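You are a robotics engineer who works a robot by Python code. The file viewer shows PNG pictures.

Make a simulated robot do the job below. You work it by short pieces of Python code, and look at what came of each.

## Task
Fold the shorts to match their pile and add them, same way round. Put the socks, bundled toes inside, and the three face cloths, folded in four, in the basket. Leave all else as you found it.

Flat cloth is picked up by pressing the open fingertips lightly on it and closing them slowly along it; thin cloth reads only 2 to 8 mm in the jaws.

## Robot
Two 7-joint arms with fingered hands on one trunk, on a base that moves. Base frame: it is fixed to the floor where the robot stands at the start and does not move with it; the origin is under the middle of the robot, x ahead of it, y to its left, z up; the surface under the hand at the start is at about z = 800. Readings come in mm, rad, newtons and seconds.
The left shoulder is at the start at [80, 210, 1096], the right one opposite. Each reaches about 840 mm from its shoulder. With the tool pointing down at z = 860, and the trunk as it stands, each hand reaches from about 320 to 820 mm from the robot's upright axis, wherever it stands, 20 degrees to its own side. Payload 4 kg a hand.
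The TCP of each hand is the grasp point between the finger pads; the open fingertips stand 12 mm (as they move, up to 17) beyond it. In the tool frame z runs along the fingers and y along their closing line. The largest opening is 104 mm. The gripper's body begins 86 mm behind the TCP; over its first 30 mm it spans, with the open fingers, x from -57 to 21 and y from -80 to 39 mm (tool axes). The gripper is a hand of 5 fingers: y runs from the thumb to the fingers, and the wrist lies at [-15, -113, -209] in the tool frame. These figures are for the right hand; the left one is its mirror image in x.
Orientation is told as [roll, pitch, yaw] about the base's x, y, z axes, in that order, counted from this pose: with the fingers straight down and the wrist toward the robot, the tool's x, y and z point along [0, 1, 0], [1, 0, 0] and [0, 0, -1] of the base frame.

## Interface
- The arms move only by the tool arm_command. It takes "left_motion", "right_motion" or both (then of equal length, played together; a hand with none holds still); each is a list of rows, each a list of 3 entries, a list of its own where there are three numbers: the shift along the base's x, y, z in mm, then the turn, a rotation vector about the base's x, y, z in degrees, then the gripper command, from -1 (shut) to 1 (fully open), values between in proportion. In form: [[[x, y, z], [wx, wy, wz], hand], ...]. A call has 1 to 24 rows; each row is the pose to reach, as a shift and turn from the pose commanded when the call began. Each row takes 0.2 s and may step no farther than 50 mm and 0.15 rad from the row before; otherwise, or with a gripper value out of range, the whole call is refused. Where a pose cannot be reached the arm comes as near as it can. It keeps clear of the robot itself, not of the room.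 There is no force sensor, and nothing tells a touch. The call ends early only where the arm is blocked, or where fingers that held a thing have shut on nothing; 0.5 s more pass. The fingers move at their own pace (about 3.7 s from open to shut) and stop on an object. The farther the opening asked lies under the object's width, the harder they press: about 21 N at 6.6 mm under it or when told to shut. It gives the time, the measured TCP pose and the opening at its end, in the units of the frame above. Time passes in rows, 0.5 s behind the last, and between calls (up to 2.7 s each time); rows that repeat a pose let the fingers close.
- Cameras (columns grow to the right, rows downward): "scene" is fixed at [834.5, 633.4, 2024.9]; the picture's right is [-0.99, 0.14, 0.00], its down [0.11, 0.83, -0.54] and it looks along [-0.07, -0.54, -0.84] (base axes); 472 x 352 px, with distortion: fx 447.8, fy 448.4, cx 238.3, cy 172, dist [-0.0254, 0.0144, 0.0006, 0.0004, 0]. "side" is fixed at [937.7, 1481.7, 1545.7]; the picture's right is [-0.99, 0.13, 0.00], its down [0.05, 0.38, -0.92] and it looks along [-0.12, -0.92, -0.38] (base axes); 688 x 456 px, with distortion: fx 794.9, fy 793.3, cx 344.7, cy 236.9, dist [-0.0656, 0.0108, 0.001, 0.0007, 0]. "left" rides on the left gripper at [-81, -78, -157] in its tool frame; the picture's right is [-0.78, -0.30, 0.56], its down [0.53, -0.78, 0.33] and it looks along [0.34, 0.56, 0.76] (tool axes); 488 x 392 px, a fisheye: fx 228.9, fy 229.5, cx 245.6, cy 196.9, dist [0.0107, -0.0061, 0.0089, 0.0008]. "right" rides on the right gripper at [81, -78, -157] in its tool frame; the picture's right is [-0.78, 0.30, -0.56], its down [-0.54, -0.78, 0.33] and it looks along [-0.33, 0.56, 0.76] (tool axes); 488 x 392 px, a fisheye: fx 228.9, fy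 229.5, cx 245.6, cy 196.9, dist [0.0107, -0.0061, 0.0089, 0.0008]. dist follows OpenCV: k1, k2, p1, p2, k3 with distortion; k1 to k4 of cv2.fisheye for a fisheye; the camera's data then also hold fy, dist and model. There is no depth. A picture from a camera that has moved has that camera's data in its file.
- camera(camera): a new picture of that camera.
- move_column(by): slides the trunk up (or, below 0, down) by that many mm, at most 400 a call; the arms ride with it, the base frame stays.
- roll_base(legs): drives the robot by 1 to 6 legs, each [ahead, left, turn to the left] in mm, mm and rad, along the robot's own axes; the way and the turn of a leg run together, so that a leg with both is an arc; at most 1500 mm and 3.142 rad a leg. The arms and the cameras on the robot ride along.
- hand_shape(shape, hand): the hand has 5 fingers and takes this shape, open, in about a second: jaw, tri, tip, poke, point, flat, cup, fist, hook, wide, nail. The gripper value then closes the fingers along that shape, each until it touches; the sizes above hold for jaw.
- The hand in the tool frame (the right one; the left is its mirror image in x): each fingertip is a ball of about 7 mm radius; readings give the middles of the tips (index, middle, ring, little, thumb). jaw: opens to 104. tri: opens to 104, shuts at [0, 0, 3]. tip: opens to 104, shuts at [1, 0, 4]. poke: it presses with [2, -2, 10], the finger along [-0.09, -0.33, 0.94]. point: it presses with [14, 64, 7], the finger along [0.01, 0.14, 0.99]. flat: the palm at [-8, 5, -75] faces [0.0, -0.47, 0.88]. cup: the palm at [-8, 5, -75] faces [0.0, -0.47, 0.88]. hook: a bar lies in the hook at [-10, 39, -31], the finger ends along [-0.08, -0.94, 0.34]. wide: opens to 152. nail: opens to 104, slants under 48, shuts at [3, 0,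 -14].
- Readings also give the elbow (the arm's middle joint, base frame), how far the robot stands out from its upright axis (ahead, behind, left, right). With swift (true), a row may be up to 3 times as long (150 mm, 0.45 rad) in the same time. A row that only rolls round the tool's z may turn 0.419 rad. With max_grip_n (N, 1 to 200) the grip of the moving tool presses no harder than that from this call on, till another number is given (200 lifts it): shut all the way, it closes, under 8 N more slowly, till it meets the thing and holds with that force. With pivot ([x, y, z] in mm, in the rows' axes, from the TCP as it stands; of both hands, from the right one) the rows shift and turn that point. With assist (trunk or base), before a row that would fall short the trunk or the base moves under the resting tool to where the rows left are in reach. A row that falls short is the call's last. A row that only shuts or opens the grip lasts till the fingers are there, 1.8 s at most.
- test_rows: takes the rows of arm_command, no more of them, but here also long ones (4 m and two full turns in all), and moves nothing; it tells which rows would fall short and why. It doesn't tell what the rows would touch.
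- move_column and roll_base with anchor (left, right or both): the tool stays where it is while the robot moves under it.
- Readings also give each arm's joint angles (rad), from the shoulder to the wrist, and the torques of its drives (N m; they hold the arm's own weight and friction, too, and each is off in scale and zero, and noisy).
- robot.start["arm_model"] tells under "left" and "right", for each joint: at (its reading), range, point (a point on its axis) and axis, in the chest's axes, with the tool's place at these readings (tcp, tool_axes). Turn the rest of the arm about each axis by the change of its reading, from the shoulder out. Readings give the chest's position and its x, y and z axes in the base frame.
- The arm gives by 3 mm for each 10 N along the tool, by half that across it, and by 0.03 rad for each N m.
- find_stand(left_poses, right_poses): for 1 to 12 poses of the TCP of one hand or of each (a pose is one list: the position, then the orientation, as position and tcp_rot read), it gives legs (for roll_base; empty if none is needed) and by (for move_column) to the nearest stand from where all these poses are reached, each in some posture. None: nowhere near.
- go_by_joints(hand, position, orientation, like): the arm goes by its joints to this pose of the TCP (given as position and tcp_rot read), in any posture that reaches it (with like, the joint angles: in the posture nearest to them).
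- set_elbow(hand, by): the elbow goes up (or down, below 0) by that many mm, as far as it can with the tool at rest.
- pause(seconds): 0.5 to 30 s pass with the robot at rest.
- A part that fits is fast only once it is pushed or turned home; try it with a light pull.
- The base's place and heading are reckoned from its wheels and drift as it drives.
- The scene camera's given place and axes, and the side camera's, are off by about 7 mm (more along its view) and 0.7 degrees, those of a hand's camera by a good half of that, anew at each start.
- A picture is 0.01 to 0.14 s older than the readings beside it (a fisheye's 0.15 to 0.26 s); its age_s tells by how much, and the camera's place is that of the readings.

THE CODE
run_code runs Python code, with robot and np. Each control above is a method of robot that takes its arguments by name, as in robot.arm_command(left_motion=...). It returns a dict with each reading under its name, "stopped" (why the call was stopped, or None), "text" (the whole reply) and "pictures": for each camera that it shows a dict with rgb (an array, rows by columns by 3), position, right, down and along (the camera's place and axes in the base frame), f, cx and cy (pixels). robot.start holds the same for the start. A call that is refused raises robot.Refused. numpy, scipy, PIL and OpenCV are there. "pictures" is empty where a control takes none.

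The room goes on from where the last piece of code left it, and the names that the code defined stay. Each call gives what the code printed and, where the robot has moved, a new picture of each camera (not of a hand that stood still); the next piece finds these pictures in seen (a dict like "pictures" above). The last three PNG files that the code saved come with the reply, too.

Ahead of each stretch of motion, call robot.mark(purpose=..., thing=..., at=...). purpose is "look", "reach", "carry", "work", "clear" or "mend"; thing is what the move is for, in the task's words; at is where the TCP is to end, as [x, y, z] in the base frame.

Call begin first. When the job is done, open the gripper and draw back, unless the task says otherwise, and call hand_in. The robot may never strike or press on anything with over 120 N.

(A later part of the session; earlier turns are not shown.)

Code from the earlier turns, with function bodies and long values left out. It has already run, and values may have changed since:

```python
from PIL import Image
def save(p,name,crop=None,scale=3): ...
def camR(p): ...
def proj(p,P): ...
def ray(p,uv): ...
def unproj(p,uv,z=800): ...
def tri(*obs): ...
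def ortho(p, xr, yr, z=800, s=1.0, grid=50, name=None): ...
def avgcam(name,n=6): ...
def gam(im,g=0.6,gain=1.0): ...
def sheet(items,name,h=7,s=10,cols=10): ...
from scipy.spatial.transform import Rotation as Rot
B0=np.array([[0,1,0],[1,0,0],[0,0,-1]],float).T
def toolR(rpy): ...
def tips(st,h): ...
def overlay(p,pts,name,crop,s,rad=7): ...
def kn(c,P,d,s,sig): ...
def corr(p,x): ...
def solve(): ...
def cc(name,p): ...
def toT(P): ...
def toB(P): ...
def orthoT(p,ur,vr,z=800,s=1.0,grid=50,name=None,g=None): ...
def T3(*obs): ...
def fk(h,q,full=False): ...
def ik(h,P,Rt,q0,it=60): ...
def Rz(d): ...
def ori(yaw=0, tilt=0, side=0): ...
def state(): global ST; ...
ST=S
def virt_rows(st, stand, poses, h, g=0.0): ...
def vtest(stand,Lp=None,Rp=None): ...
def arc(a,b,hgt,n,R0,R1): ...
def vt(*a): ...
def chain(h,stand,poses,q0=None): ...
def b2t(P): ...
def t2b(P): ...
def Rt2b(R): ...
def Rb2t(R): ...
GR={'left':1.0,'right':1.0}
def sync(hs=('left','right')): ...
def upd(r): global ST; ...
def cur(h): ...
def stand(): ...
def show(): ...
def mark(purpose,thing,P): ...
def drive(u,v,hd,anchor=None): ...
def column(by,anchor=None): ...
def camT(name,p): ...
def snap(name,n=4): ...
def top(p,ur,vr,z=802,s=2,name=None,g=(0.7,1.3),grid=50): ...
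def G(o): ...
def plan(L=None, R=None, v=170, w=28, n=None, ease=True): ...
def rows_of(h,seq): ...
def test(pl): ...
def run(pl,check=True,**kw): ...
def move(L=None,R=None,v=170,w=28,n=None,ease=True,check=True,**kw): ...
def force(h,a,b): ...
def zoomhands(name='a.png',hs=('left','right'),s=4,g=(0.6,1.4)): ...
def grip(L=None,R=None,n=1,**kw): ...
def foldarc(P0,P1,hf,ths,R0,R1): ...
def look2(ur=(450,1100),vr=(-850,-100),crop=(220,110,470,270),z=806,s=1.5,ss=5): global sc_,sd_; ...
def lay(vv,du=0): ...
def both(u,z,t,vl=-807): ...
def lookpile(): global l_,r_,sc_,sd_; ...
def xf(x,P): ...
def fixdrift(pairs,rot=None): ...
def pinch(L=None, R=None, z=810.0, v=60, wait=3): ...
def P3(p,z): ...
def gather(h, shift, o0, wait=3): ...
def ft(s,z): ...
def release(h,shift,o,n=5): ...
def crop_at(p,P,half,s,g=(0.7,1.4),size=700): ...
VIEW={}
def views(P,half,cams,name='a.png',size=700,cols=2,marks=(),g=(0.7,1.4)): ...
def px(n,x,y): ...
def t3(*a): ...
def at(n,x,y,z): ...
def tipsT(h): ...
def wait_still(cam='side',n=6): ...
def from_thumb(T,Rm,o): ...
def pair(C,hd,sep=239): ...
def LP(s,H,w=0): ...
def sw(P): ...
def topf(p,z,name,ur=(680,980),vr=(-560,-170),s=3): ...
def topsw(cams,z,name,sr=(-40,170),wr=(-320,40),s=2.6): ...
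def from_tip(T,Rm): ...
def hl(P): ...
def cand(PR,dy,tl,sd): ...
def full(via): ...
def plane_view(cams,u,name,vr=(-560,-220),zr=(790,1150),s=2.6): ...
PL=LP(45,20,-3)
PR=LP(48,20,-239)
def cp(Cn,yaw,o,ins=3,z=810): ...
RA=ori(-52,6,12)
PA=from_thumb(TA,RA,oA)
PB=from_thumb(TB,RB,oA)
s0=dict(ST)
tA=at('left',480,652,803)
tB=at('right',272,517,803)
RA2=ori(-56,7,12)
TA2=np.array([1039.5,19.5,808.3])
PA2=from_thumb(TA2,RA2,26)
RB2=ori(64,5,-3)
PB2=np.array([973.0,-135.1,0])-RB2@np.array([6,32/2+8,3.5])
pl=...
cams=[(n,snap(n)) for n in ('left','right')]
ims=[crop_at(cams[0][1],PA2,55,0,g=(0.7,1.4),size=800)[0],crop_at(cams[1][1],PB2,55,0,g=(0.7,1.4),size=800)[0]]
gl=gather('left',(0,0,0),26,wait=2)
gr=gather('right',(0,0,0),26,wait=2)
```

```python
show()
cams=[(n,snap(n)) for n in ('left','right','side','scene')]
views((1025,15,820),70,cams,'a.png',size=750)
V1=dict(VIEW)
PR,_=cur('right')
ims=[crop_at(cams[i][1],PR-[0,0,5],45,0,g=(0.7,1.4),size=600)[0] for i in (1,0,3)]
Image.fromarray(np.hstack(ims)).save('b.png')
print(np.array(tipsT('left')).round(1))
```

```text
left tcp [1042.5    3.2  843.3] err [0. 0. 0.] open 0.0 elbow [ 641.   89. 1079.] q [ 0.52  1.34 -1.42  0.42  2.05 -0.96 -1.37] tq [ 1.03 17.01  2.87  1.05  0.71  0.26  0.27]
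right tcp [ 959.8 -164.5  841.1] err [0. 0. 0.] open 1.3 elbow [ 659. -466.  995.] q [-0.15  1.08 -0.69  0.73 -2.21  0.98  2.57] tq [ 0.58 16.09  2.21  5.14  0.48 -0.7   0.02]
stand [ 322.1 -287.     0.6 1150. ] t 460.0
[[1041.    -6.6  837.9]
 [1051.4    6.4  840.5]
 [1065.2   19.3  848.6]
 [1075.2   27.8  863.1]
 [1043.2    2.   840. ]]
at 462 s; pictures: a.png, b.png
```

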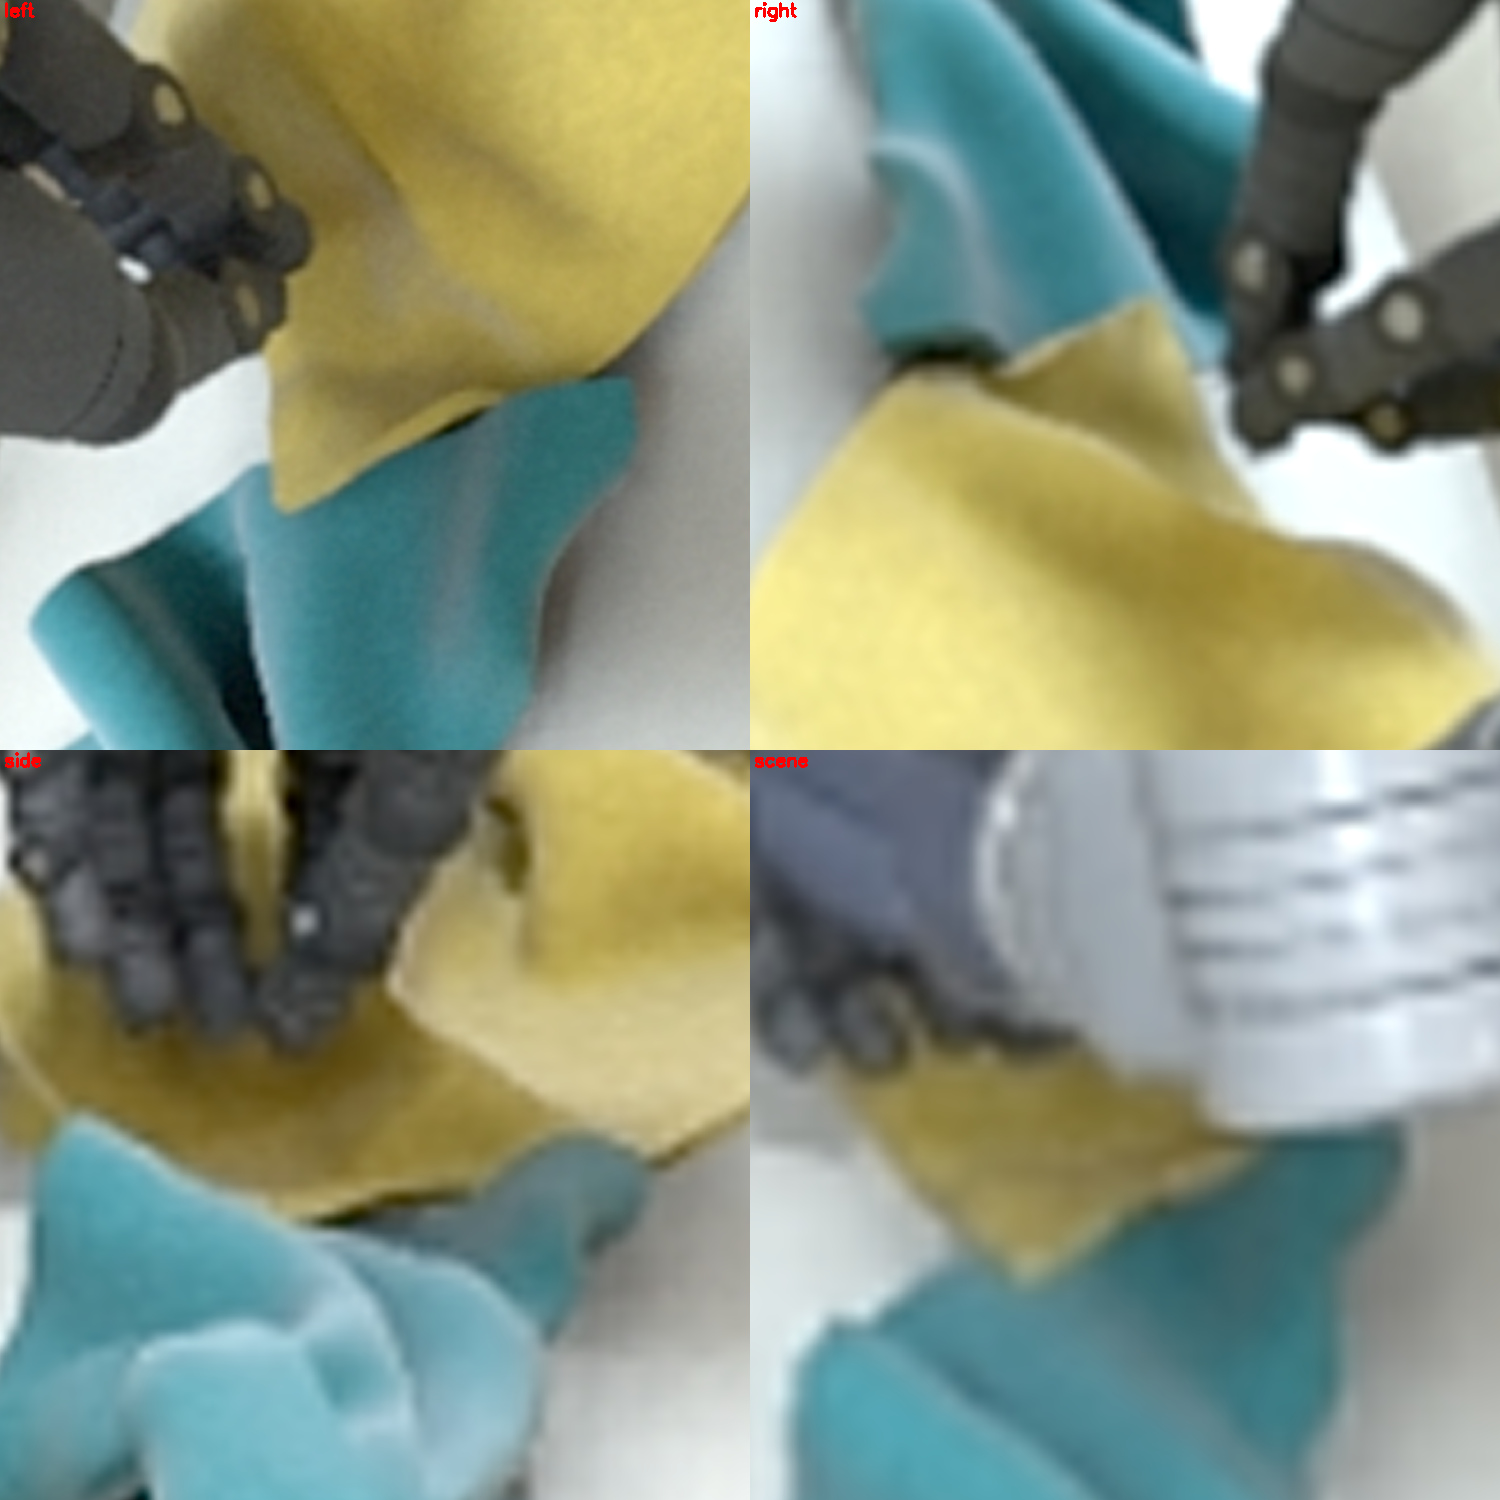

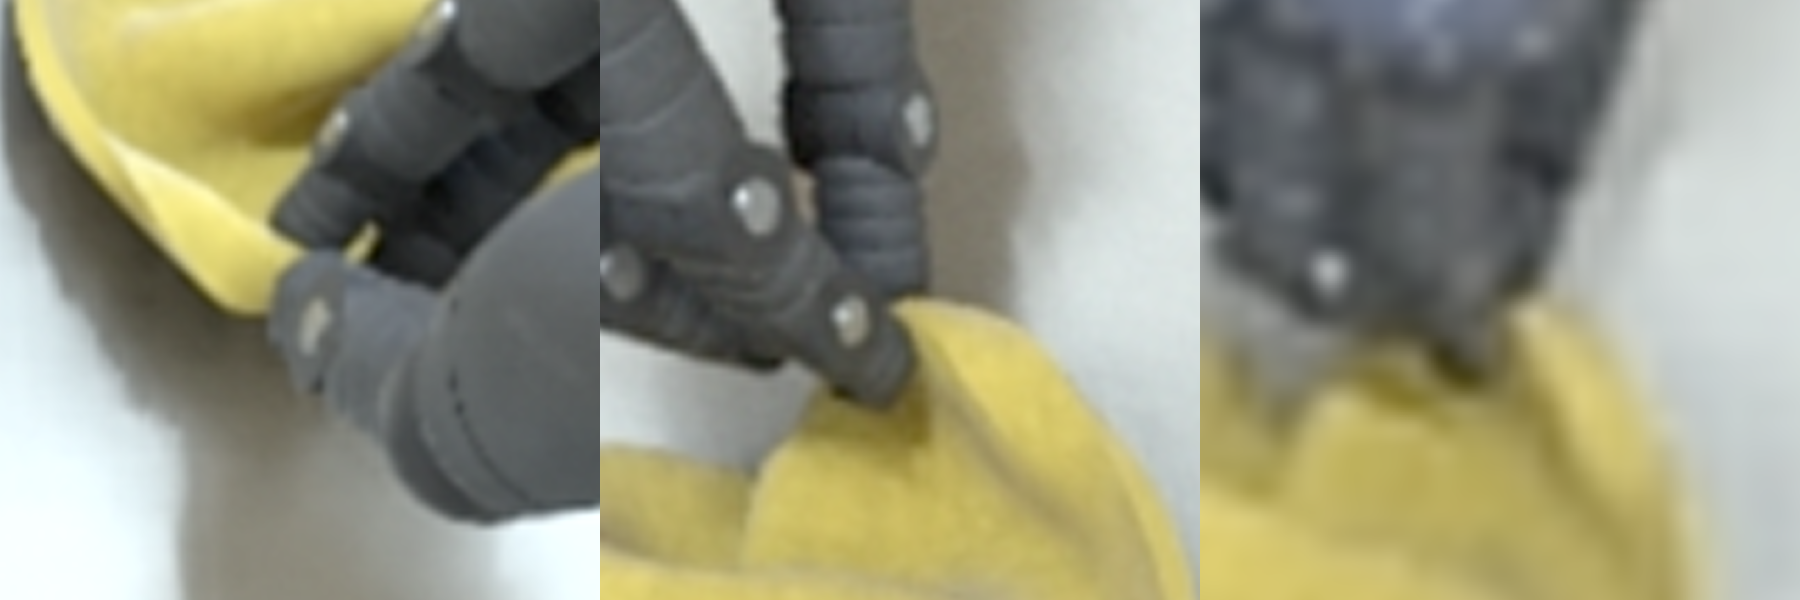

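```python
mark('mend','yellow face cloth',(830,-275,842))
pl=plan(L=[((1030,0,880),ori(-53,7,7),14),((992,-45,885),ori(-58,6,1),32)],R=[((915,-200,846),ori(57,10,-2)),((830,-275,842),ori(52,14,0))],v=75)
print(len(pl['left']),test(pl)); run(pl); show()
cams=[(n,snap(n)) for n in ('left','right','side','scene')]
views((960,-130,820),170,cams,'a.png',size=750)
```

```text
13 every row is in reach
left tcp [991.4 -45.2 885.4] err [-0.6 -0.2  0.4] open 29.0 elbow [ 629.  112. 1099.] q [ 0.61  1.41 -1.46  0.68  2.04 -1.1  -1.14] tq [ 1.55 15.35  4.11  0.88  0.74  0.3   0.27]
right tcp [ 829.9 -275.3  842.3] err [-0.1 -0.3  0.3] open 1.3 elbow [ 513. -549.  876.] q [ 0.35  0.46 -0.76  1.68 -2.47  1.17  2.76] tq [ 0.39  8.22  1.57  5.04  0.5  -0.81  0.13]
stand [ 322.1 -287.     0.6 1150.2] t 464.9
at 465 s; pictures: scene, right, left, side, a.png
```

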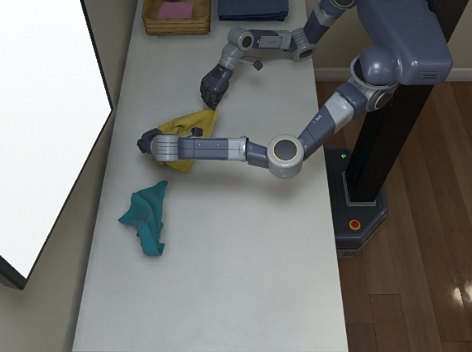

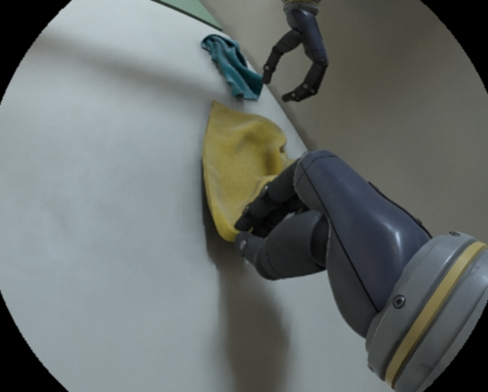

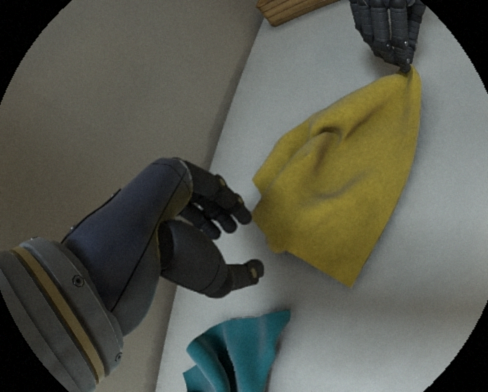

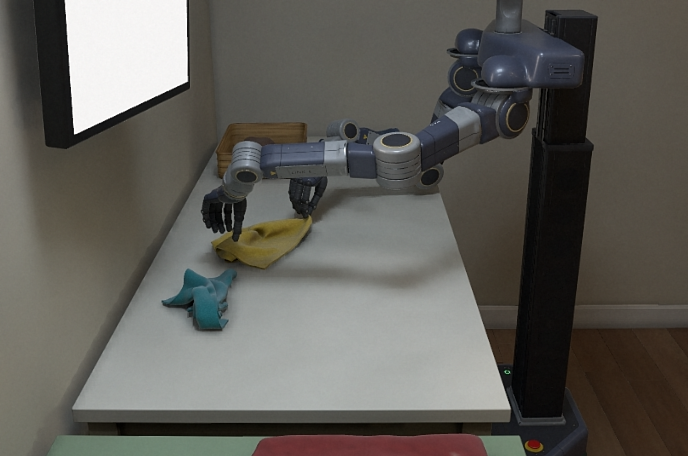

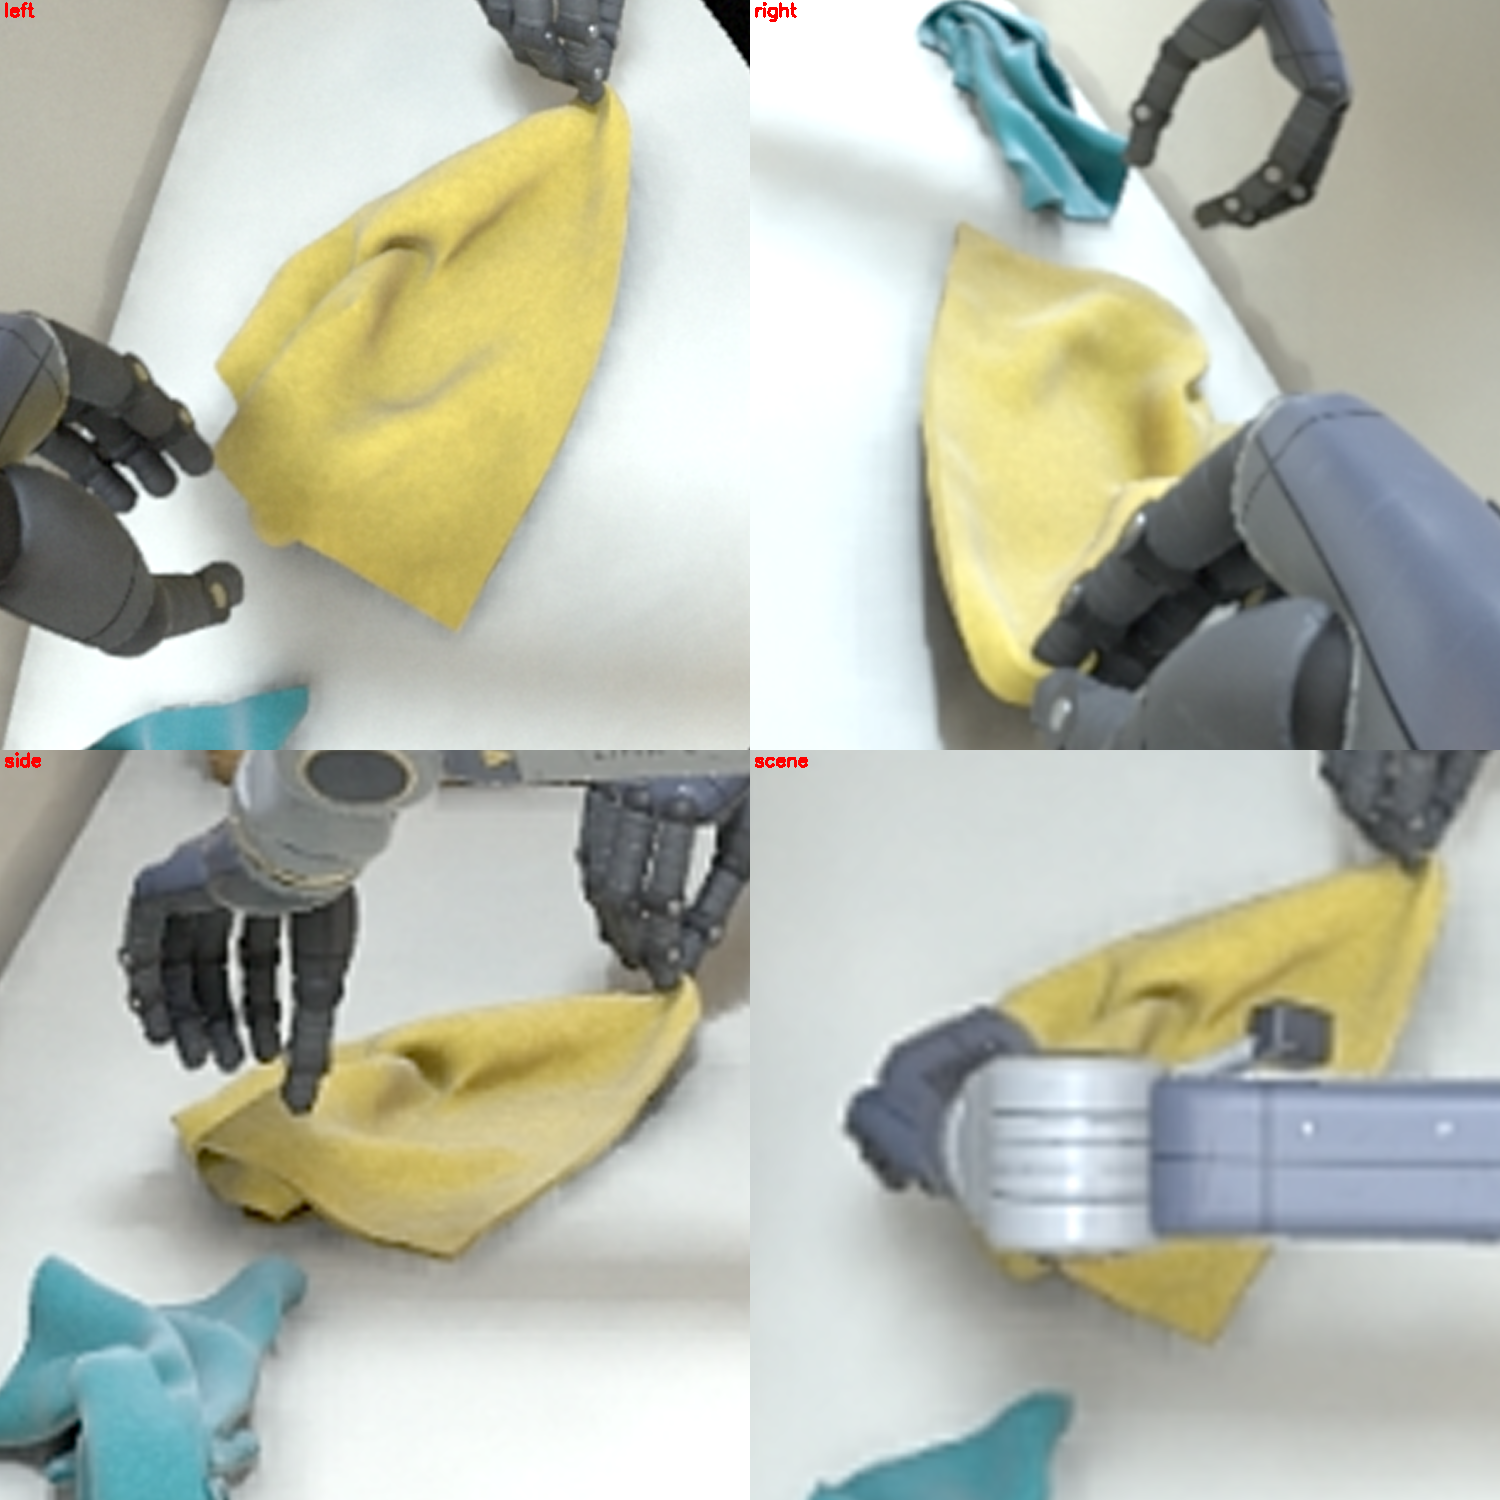

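```python
print(t3(('left',457,629),('right',963,222),('side',458,1255),('scene',1213,1345)))
tA=at('left',457,629,803); e1=at('left',510,537,803); e2=at('left',385,585,803); print(tA,e1,e2,[np.degrees(np.arctan2(*(e-tA)[1::-1])) for e in (e1,e2)])
print(at('right',963,222,803),at('scene',1213,1345,803))
```

```text
(array([915.5, -24.7, 804.4]), [2.1, 1.0, 2.6, 1.0])
[917.9 -25.3 803. ] [900.2 -62.4 803. ] [951.  -40.7 803. ] [np.float64(-115.50529364307954), np.float64(-24.95052407925755)]
[918.9 -21.5 803. ] [915.4 -24.4 803. ]
at 465 s; pictures: none, as the robot has not moved
```

```python
RA=ori(-66,5,0); TA=np.array([915.3,-19,806.5]); PA=from_thumb(TA,RA,32); print(PA)
mark('mend','yellow face cloth',PA)
r=robot.set_elbow(hand='right',by=200); upd(r); show()
pl=plan(L=[(PA+[4,1,38],ori(-64,5,0),32),(PA+[0,0,14],RA,32)],v=110); run(pl); s0=dict(ST)
l_=snap('left'); views(PA,55,[('left',l_)],'a.png',size=700,cols=1,marks=[tA,(TA[0],TA[1],801)])
print(np.array(tipsT('left')).round(1))
```

```text
[924.92 -40.6  811.58]
left tcp [991.7 -45.7 885.4] err [-0.3 -0.7  0.4] open 29.0 elbow [ 629.  112. 1099.] q [ 0.61  1.41 -1.46  0.68  2.04 -1.1  -1.14] tq [ 1.47 15.55  3.94  1.02  0.65  0.41  0.23]
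right tcp [ 830.  -275.8  842.7] err [ 0.  -0.8  0.7] open 1.3 elbow [ 544. -613.  912.] q [ 0.61  0.68 -1.21  1.68 -2.34  1.    2.97] tq [ 0.23  7.16  3.21  4.49  0.3  -1.01  0.04]
stand [ 322.1 -287.     0.6 1150.2] t 466.0
[[929.  -64.8 823.2]
 [944.6 -56.8 823.8]
 [960.4 -51.7 827. ]
 [973.6 -45.3 840.4]
 [915.7 -19.1 820.9]]
at 468 s; pictures: scene, left, side, a.png
```

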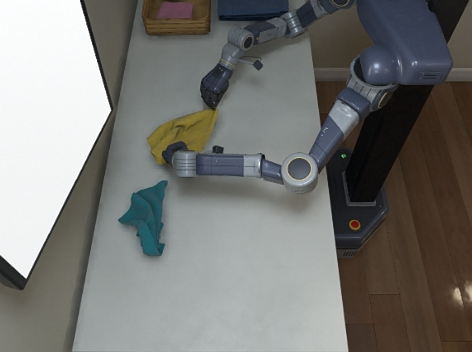

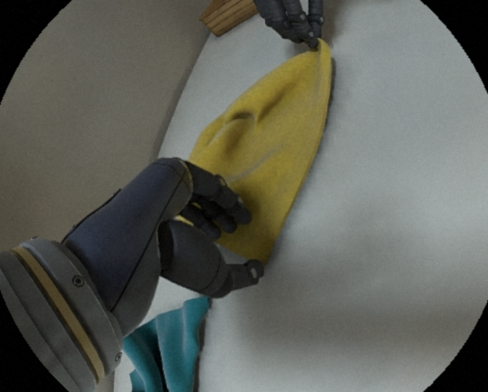

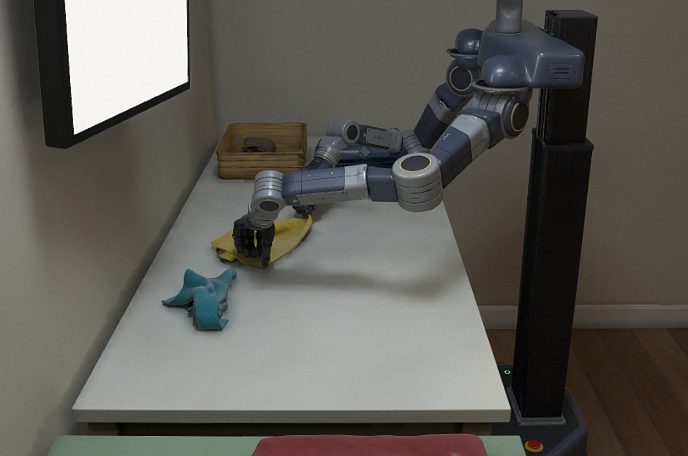

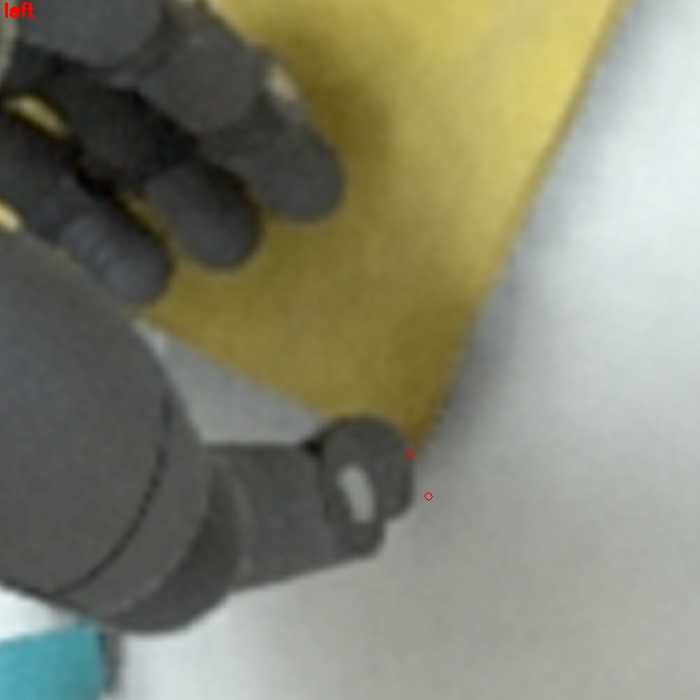

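```python
def tst(h,poses):
    pl={h:[(np.array(P,float),Rm,GR[h]) for P,Rm in poses]}
    t=robot.test_rows(**{h+'_motion':rows_of(h,pl[h])})['text']
    return ' | '.join(l for l in t.split('\n') if 'fingertips' not in l)[:330]
tail=[((790,-410,1095),ori(10,20,12)),((855,-410,1030),ori(7,20,8)),((960,-410,925),ori(4,20,4)),((880,-410,877),ori(4,28)),((835,-410,823),ori(4,35)),((780,-410,870),ori(4,35))]
print('direct',tst('right',[((815,-330,950),ori(35,17,4))]+tail))
for tl in (35,45,55,65):
    for yw in (52,40):
        print(tl,yw,tst('right',[((820,-310,930),ori(yw,tl,0)),((805,-360,1010),ori(25,tl,6))]+tail))
```

```text
direct right hand would fall short: row 2, 3, 4, 5, 6, 7 (row 2: joint 5, 7 at its end (1 is at the shoulder); short by 73.0 mm and 0.192 rad; another posture of the arm reaches the last pose; with assist the robot looks for a place from which the rows are in reach)
35 52 right hand would fall short: row 3, 4, 5, 6, 7, 8 (row 3: joint 5, 7 at its end (1 is at the shoulder); short by 44.0 mm and 0.175 rad; another posture of the arm reaches the last pose; with assist the robot looks for a place from which the rows are in reach)
35 40 right hand would fall short: row 3, 4, 5, 6, 7, 8 (row 3: joint 5, 7 at its end (1 is at the shoulder); short by 44.0 mm and 0.175 rad; another posture of the arm reaches the last pose; with assist the robot looks for a place from which the rows are in reach)
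45 52 right hand would fall short: row 3, 4, 5, 6, 7, 8 (row 3: joint 5, 7 at its end (1 is at the shoulder); short by 37.0 mm and 0.192 rad; another posture of the arm reaches the last pose; with assist the robot looks for a place from which the rows are in reach)
45 40 right hand would fall short: row 3, 4, 5, 6, 7, 8 (row 3: joint 5, 7 at its end (1 is at the shoulder); short by 37.0 mm and 0.192 rad; another posture of the arm reaches the last pose; with assist the robot looks for a place from which the rows are in reach)
55 52 right hand would fall short: row 3, 4, 5, 6, 7, 8 (row 3: joint 5, 7 at its end (1 is at the shoulder); short by 30.0 mm and 0.209 rad; another posture of the arm reaches the last pose; with assist the robot looks for a place from which the rows are in reach)
55 40 right hand would fall short: row 3, 4, 5, 6, 7, 8 (row 3: joint 5, 7 at its end (1 is at the shoulder); short by 30.0 mm and 0.209 rad; another posture of the arm reaches the last pose; with assist the robot looks for a place from which the rows are in reach)
65 52 right hand would fall short: row 3, 4, 5, 6, 7, 8 (row 3: joint 5, 7 at its end (1 is at the shoulder); short by 25.0 mm and 0.209 rad; another posture of the arm reaches the last pose; with assist the robot looks for a place from which the rows are in reach)
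65 40 right hand would fall short: row 3, 4, 5, 6, 7, 8 (row 3: joint 5, 7 at its end (1 is at the shoulder); short by 25.0 mm and 0.209 rad; another posture of the arm reaches the last pose; with assist the robot looks for a place from which the rows are in reach)
at 468 s; pictures: scene, side
```

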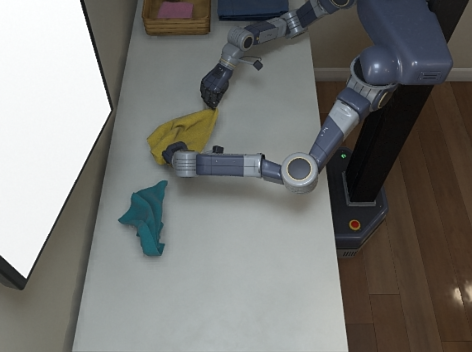

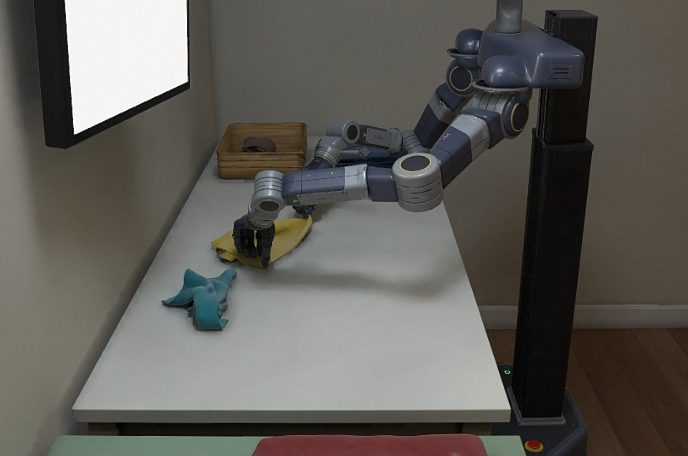

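```python
st=stand(); Rv=Rz(st[2]); o_=np.array([st[0],st[1],st[3]])
def FK(h,q):
    p,R,pts,axs=fk(h,q,True); return Rv@p+o_,Rv@R,pts@Rv.T+o_
def yts(Rm):
    e=Rot.from_matrix(Rm@B0.T).as_euler('ZYX',degrees=True); return np.array([e[0],-e[1],e[2]]).round()
q0=np.array(ST['right_joint angles']); print(FK('right',q0)[0].round(),yts(FK('right',q0)[1]))
for P,Rm in [((815,-330,950),ori(40,40)),((800,-370,1000),ori(25,35)),((790,-410,1095),ori(10,20,12))]:
    for qs in ([1.12,0.9,-2.14,1.76,-0.74,-0.94,1.59],[0.9,0.8,-1.6,1.76,-1.3,-0.6,2.0]):
        q1=np.array(chain('right',st,[(P,Rm)],qs)[0][0]); print(P,q1.round(2))
        for f in (0.2,0.4,0.6,0.8,1):
            p,R,pts=FK('right',q0+(q1-q0)*f); print('   ',p.round(),yts(R),pts[3].round())
```

```text
[ 827. -277.  846.] [52. 14. -0.]
(815, -330, 950) [ 1.03  1.36 -1.94  2.05 -0.28 -0.4   1.58]
    [ 800. -227.  917.] [69. 31. -4.] [ 556. -646.  942.]
    [ 776. -209.  977.] [77. 44. -7.] [ 563. -678.  975.]
    [ 774. -219. 1012.] [73. 53. -6.] [ 562. -708. 1012.]
    [ 796. -257. 1005.] [56. 52. -1.] [ 554. -734. 1052.]
    [ 815. -330.  950.] [40. 40. -0.] [ 540. -756. 1094.]
(815, -330, 950) [ 1.02  1.37 -1.94  2.05 -0.31 -0.4   1.62]
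    [ 801. -227.  917.] [68. 31. -4.] [ 557. -646.  942.]
    [ 776. -208.  976.] [77. 44. -7.] [ 564. -678.  976.]
    [ 773. -218. 1010.] [72. 52. -6.] [ 564. -708. 1015.]
    [ 795. -257. 1003.] [56. 52. -0.] [ 556. -735. 1056.]
    [ 815. -330.  950.] [40. 40.  0.] [ 542. -756. 1099.]
(800, -370, 1000) [ 1.06  1.43 -1.73  2.27  0.19 -0.83  1.32]
    [ 802. -218.  968.] [70. 39. -5.] [ 558. -648.  944.]
    [ 777. -210. 1075.] [ 78.  59. -12.] [ 564. -683.  981.]
    [ 785. -238. 1127.] [60. 69. -2.] [ 561. -715. 1022.]
    [ 812. -289. 1099.] [33. 60. 10.] [ 550. -742. 1066.]
    [ 800. -370. 1000.] [25. 35. -0.] [ 532. -763. 1112.]
(800, -370, 1000) [ 1.06  1.42 -1.73  2.27  0.19 -0.83  1.31]
    [ 802. -218.  968.] [70. 39. -5.] [ 557. -648.  944.]
    [ 778. -210. 1075.] [ 78.  59. -12.] [ 563. -682.  980.]
    [ 786. -239. 1128.] [60. 69. -2.] [ 560. -714. 1020.]
    [ 812. -290. 1100.] [33. 60. 10.] [ 549. -742. 1064.]
    [ 800. -370. 1000.] [25. 35. -0.] [ 531. -763. 1109.]
(790, -410, 1095) [ 1.14  1.75 -1.21  2.17  1.19 -1.02  1.11]
    [ 826. -237. 1031.] [65. 47. -1.] [ 564. -657.  957.]
    [ 821. -268. 1195.] [56. 73.  7.] [ 571. -700. 1010.]
    [ 843. -324. 1268.] [-1. 73. 52.] [ 563. -735. 1069.]
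    [ 858. -366. 1220.] [-1. 52. 37.] [ 542. -760. 1133.]
    [ 790. -410. 1095.] [10. 20. 12.] [ 511. -771. 1196.]
(790, -410, 1095) [ 1.13  1.74 -1.21  2.17  1.19 -1.03  1.11]
    [ 826. -237. 1031.] [65. 48. -1.] [ 564. -657.  956.]
    [ 822. -269. 1196.] [55. 73.  7.] [ 571. -699. 1009.]
    [ 844. -325. 1269.] [-2. 73. 53.] [ 563. -734. 1067.]
    [ 859. -367. 1220.] [-1. 52. 37.] [ 543. -760. 1130.]
    [ 790. -410. 1095.] [10. 20. 12.] [ 513. -771. 1193.]
at 468 s; pictures: none, as the robot has not moved
```

```python
qg=[1.12,0.9,-2.14,1.76,-0.74,-0.94,1.59]
e0=cur('right')[0]-FK('right',q0)[0]
for P,Rm in [((815,-330,950),ori(40,40)),((810,-300,950),ori(45,45)),((810,-320,980),ori(35,50)),((800,-370,1000),ori(25,35))]:
    q1=np.array(chain('right',st,[(P,Rm)],qg)[0][0]); print(P,q1.round(2))
    ps=[(FK('right',q0+(q1-q0)*f)[0]+e0,FK('right',q0+(q1-q0)*f)[1]) for f in np.arange(1,13)/12]
    print([tuple(int(a) for a in p[0]) for p in ps[2::3]])
    print(tst('right',ps+tail))
for yw,tl in ((75,30),(85,20),(75,50),(90,45),(70,65)):
    print(yw,tl,tst('right',[((815,-275,900),ori(yw,tl,0)),((810,-300,960),ori(yw-20,tl+15,0)),((805,-360,1010),ori(20,45,6))]+tail)[:150])
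```

```text
(815, -330, 950) [ 1.03  1.36 -1.94  2.05 -0.28 -0.4   1.58]
[(796, -217, 929), (774, -208, 994), (792, -243, 1007), (818, -328, 946)]
right hand would fall short: row 13, 14, 15, 16, 17, 18 (row 13: joint 5, 7 at its end (1 is at the shoulder); short by 43.0 mm and 0.157 rad; another posture of the arm reaches the last pose; with assist the robot looks for a place from which the rows are in reach)
(810, -300, 950) [ 1.01  1.24 -1.93  2.   -0.52 -0.31  1.69]
[(798, -219, 915), (775, -205, 972), (786, -230, 989), (813, -298, 946)]
right hand would fall short: row 13, 14, 15, 16, 17, 18 (row 13: joint 5, 7 at its end (1 is at the shoulder); short by 44.0 mm and 0.175 rad; another posture of the arm reaches the last pose; with assist the robot looks for a place from which the rows are in reach)
(810, -320, 980) [ 1.06  1.18 -1.94  2.12 -0.56 -0.55  1.65]
[(799, -215, 932), (777, -205, 1006), (790, -240, 1028), (813, -318, 976)]
right hand would fall short: row 13, 14, 15, 16, 17, 18 (row 13: joint 5, 7 at its end (1 is at the shoulder); short by 48.0 mm and 0.192 rad; another posture of the arm reaches the last pose; with assist the robot looks for a place from which the rows are in reach)
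(800, -370, 1000) [ 1.06  1.43 -1.73  2.27  0.19 -0.83  1.32]
[(797, -209, 994), (780, -218, 1106), (809, -272, 1110), (803, -368, 996)]
right hand would fall short: row 13, 14, 15, 16, 17, 18 (row 13: joint 5, 7 at its end (1 is at the shoulder); short by 60.0 mm and 0.209 rad; another posture of the arm reaches the last pose; with assist the robot looks for a place from which the rows are in reach)
75 30 right hand would fall short: row 4, 5, 6, 7, 8, 9 (row 4: joint 5, 7 at its end (1 is at the shoulder); short by 49.0 mm and 0.244 rad; another postur
85 20 right hand would fall short: row 4, 5, 6, 7, 8, 9 (row 4: joint 5, 7 at its end (1 is at the shoulder); short by 49.0 mm and 0.244 rad; another postur
75 50 right hand would fall short: row 4, 5, 6, 7, 8, 9 (row 4: joint 5, 7 at its end (1 is at the shoulder); short by 49.0 mm and 0.244 rad; another postur
90 45 right hand would fall short: row 4, 5, 6, 7, 8, 9 (row 4: joint 5, 7 at its end (1 is at the shoulder); short by 49.0 mm and 0.244 rad; another postur
70 65 right hand would fall short: row 4, 5, 6, 7, 8, 9 (row 4: joint 5, 7 at its end (1 is at the shoulder); short by 49.0 mm and 0.244 rad; another postur
at 468 s; pictures: scene, side
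```

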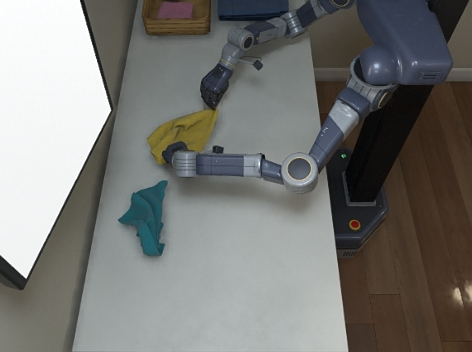

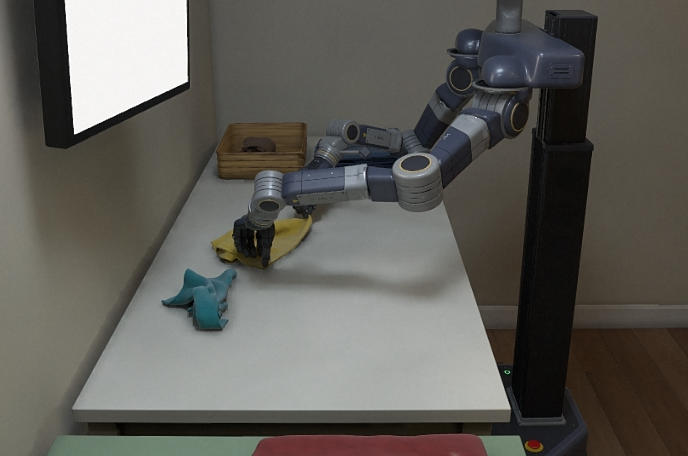

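```python
mark('mend','yellow face cloth',PA)
s0=dict(ST)
move(L=[(PA,RA,32)],v=45,n=2)
print(np.array(tipsT('left'))[:,2].round(1)-7,force('left',s0,ST).round(1))
l0=snap('left')
run({'left':gather('left',(0,0,0),32,wait=2)},check=False); print(ST['left_opening'],np.array(ST['left_fingertips']))
l1=snap('left'); r1=snap('right'); sd=snap('side')
views(PA,50,[('before',l0),('left',l1),('right',r1),('side',sd)],'a.png',size=700)
```

```text
[805.  805.7 808.9 822.4 802.9] [0.2 0.6 4.5]
9.9 [[ -6.2  12.6   4.3]
 [ 10.2  12.1   3. ]
 [ 27.3   7.5   0.7]
 [ 43.2   9.1 -11.7]
 [ -1.3  -3.8   0.1]]
at 477 s; pictures: scene, left, side, a.png
```

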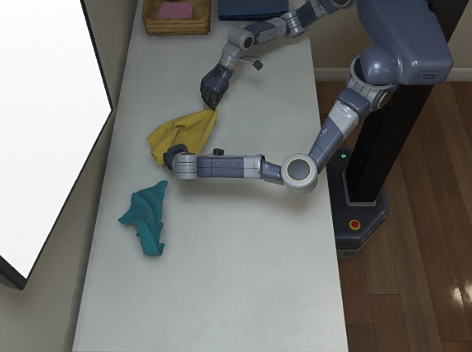

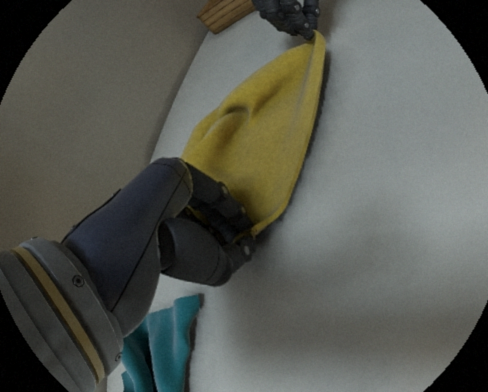

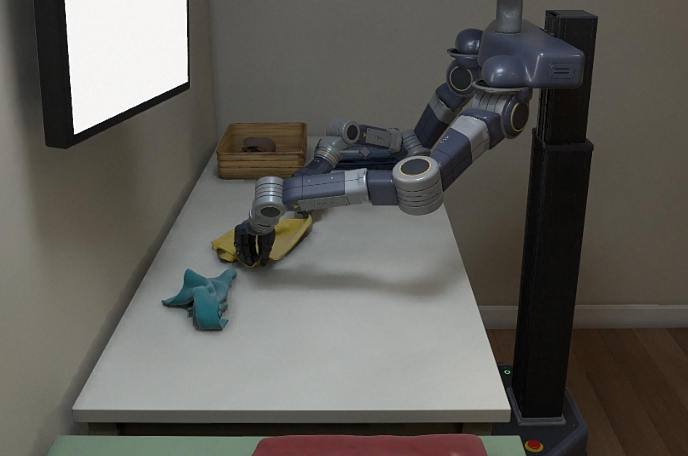

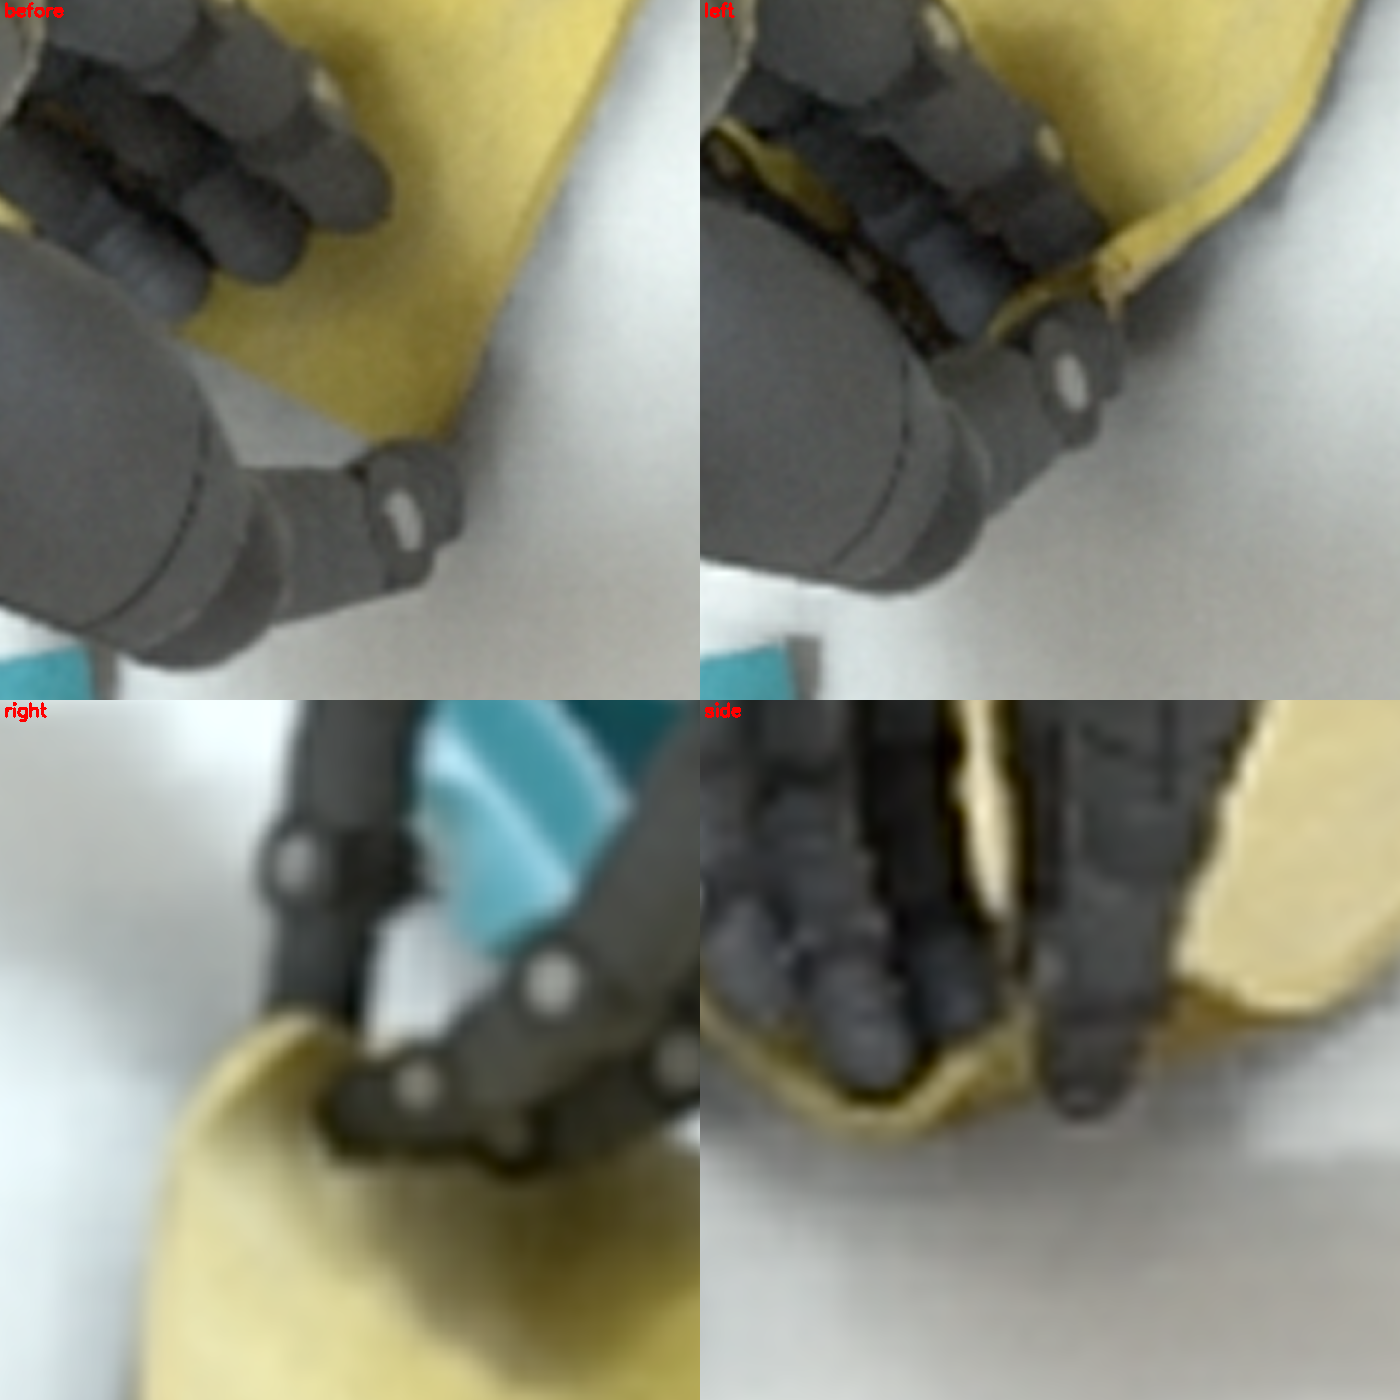

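```python
mark('work','yellow face cloth',(850,-90,950))
move(L=[(PA+[-3,-8,14],RA),((900,-68,872),ori(-56,9))],v=55); show(); print(np.array(ST['left_fingertips']))
PL,_=cur('left')
l1=snap('left'); r1=snap('right'); sd=snap('side')
views(PL,50,[('left',l1),('right',r1),('side',sd)],'a.png',size=600,cols=3)
```

```text
left tcp [899.5 -68.  872.2] err [-0.5 -0.   0.2] open 5.6 elbow [ 550.  175. 1081.] q [ 0.95  1.33 -1.58  1.28  1.94 -0.89 -0.88] tq [ 1.92 12.13  5.4   1.63  0.48  0.45  0.32]
right tcp [ 830.  -275.5  842.8] err [-0.  -0.5  0.8] open 1.3 elbow [ 544. -613.  912.] q [ 0.61  0.68 -1.21  1.68 -2.34  1.    2.96] tq [ 0.58  7.2   3.26  4.71  0.19 -1.01  0.09]
stand [ 322.1 -287.     0.6 1150.7] t 478.7
[[ -5.2  12.5   4. ]
 [ 12.   11.9   3.5]
 [ 27.6   4.5   1.2]
 [ 42.4   6.7 -11.9]
 [ -0.9  -4.   -0.2]]
at 479 s; pictures: scene, left, side, a.png
```

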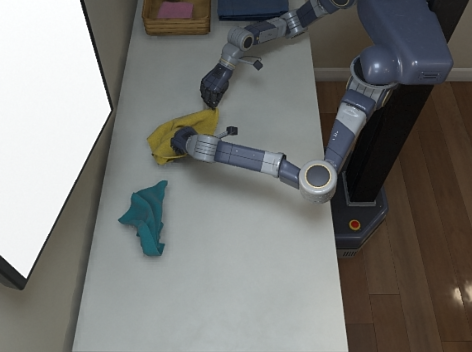

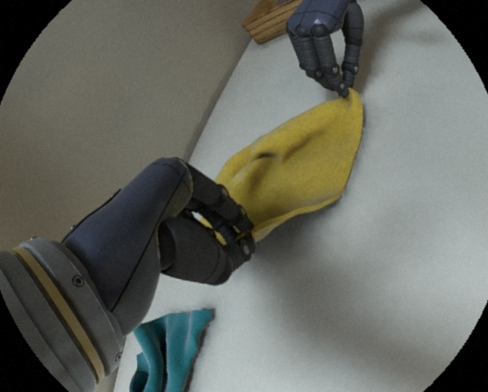

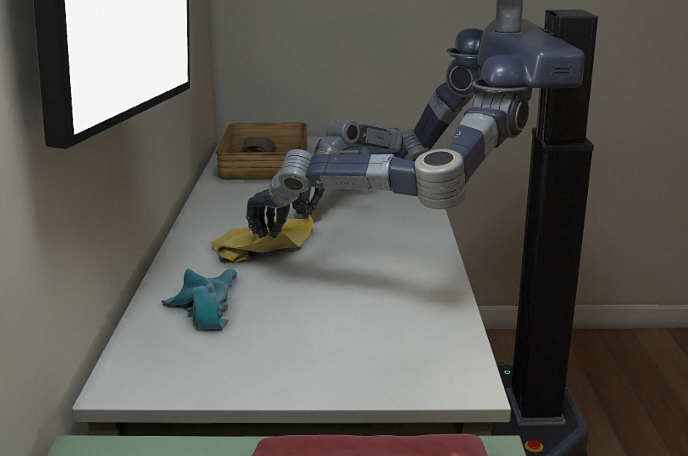

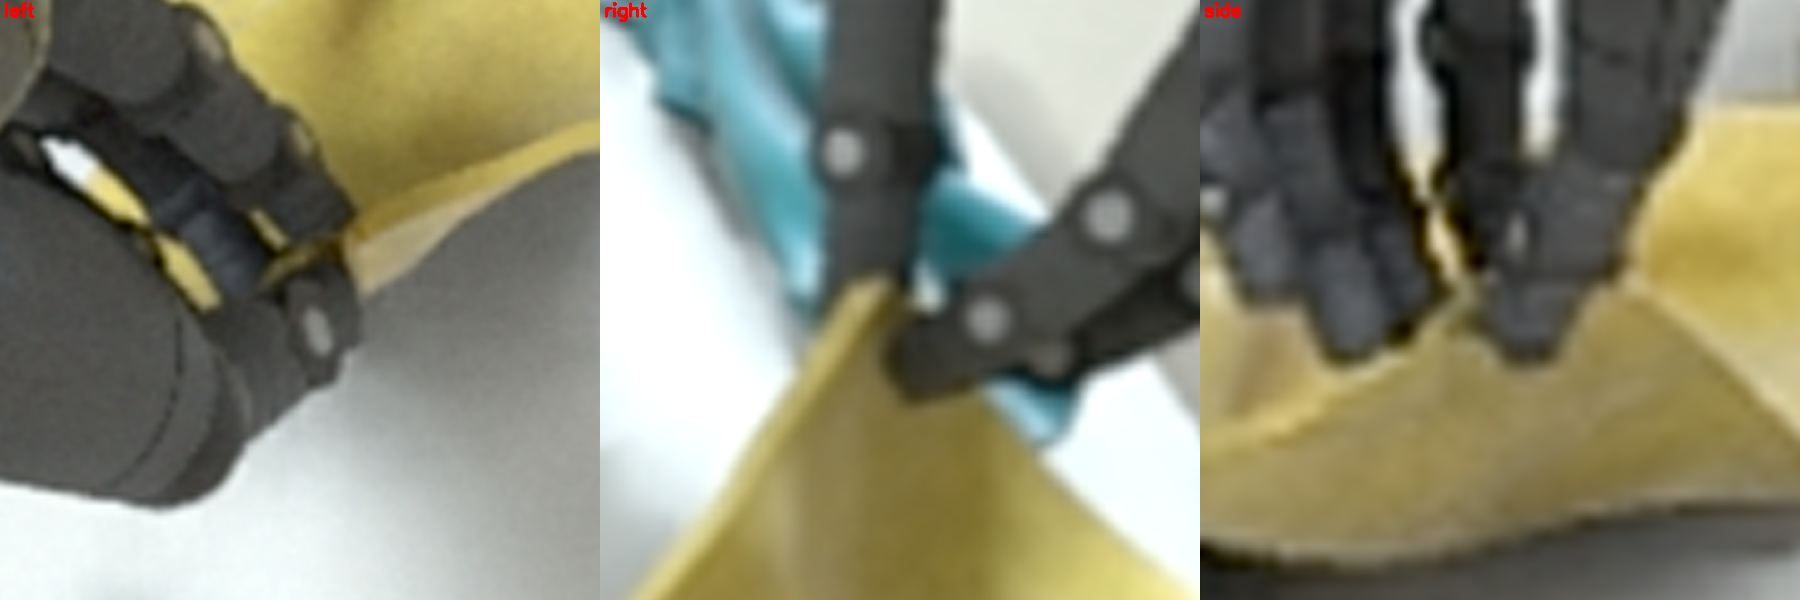

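```python
mark('work','yellow face cloth',(810,-310,970))
move(L=[((845,-100,950),ori(-38,14))],v=90)
q0=np.array(ST['right_joint angles'])
Pt,Rt_=np.array([810,-308,968.]),ori(38,47)
q1=np.array(chain('right',stand(),[(Pt,Rt_)],qg)[0][0]); print(q1.round(2))
print([int(np.linalg.norm(FK('right',q0+(q1-q0)*f)[0]+e0-cur('left')[0])) for f in np.linspace(0,1,9)])
Rb=Rt2b(Rt_); rpy=Rot.from_matrix(Rb@B0.T).as_euler('xyz'); print(np.abs(toolR(rpy)-Rb).max())
```

```text
[ 1.01  1.23 -1.92  2.09 -0.46 -0.51  1.62]
[203, 151, 122, 121, 135, 149, 161, 176, 209]
3.3306690738754696e-16
at 481 s; pictures: scene, left, side
```

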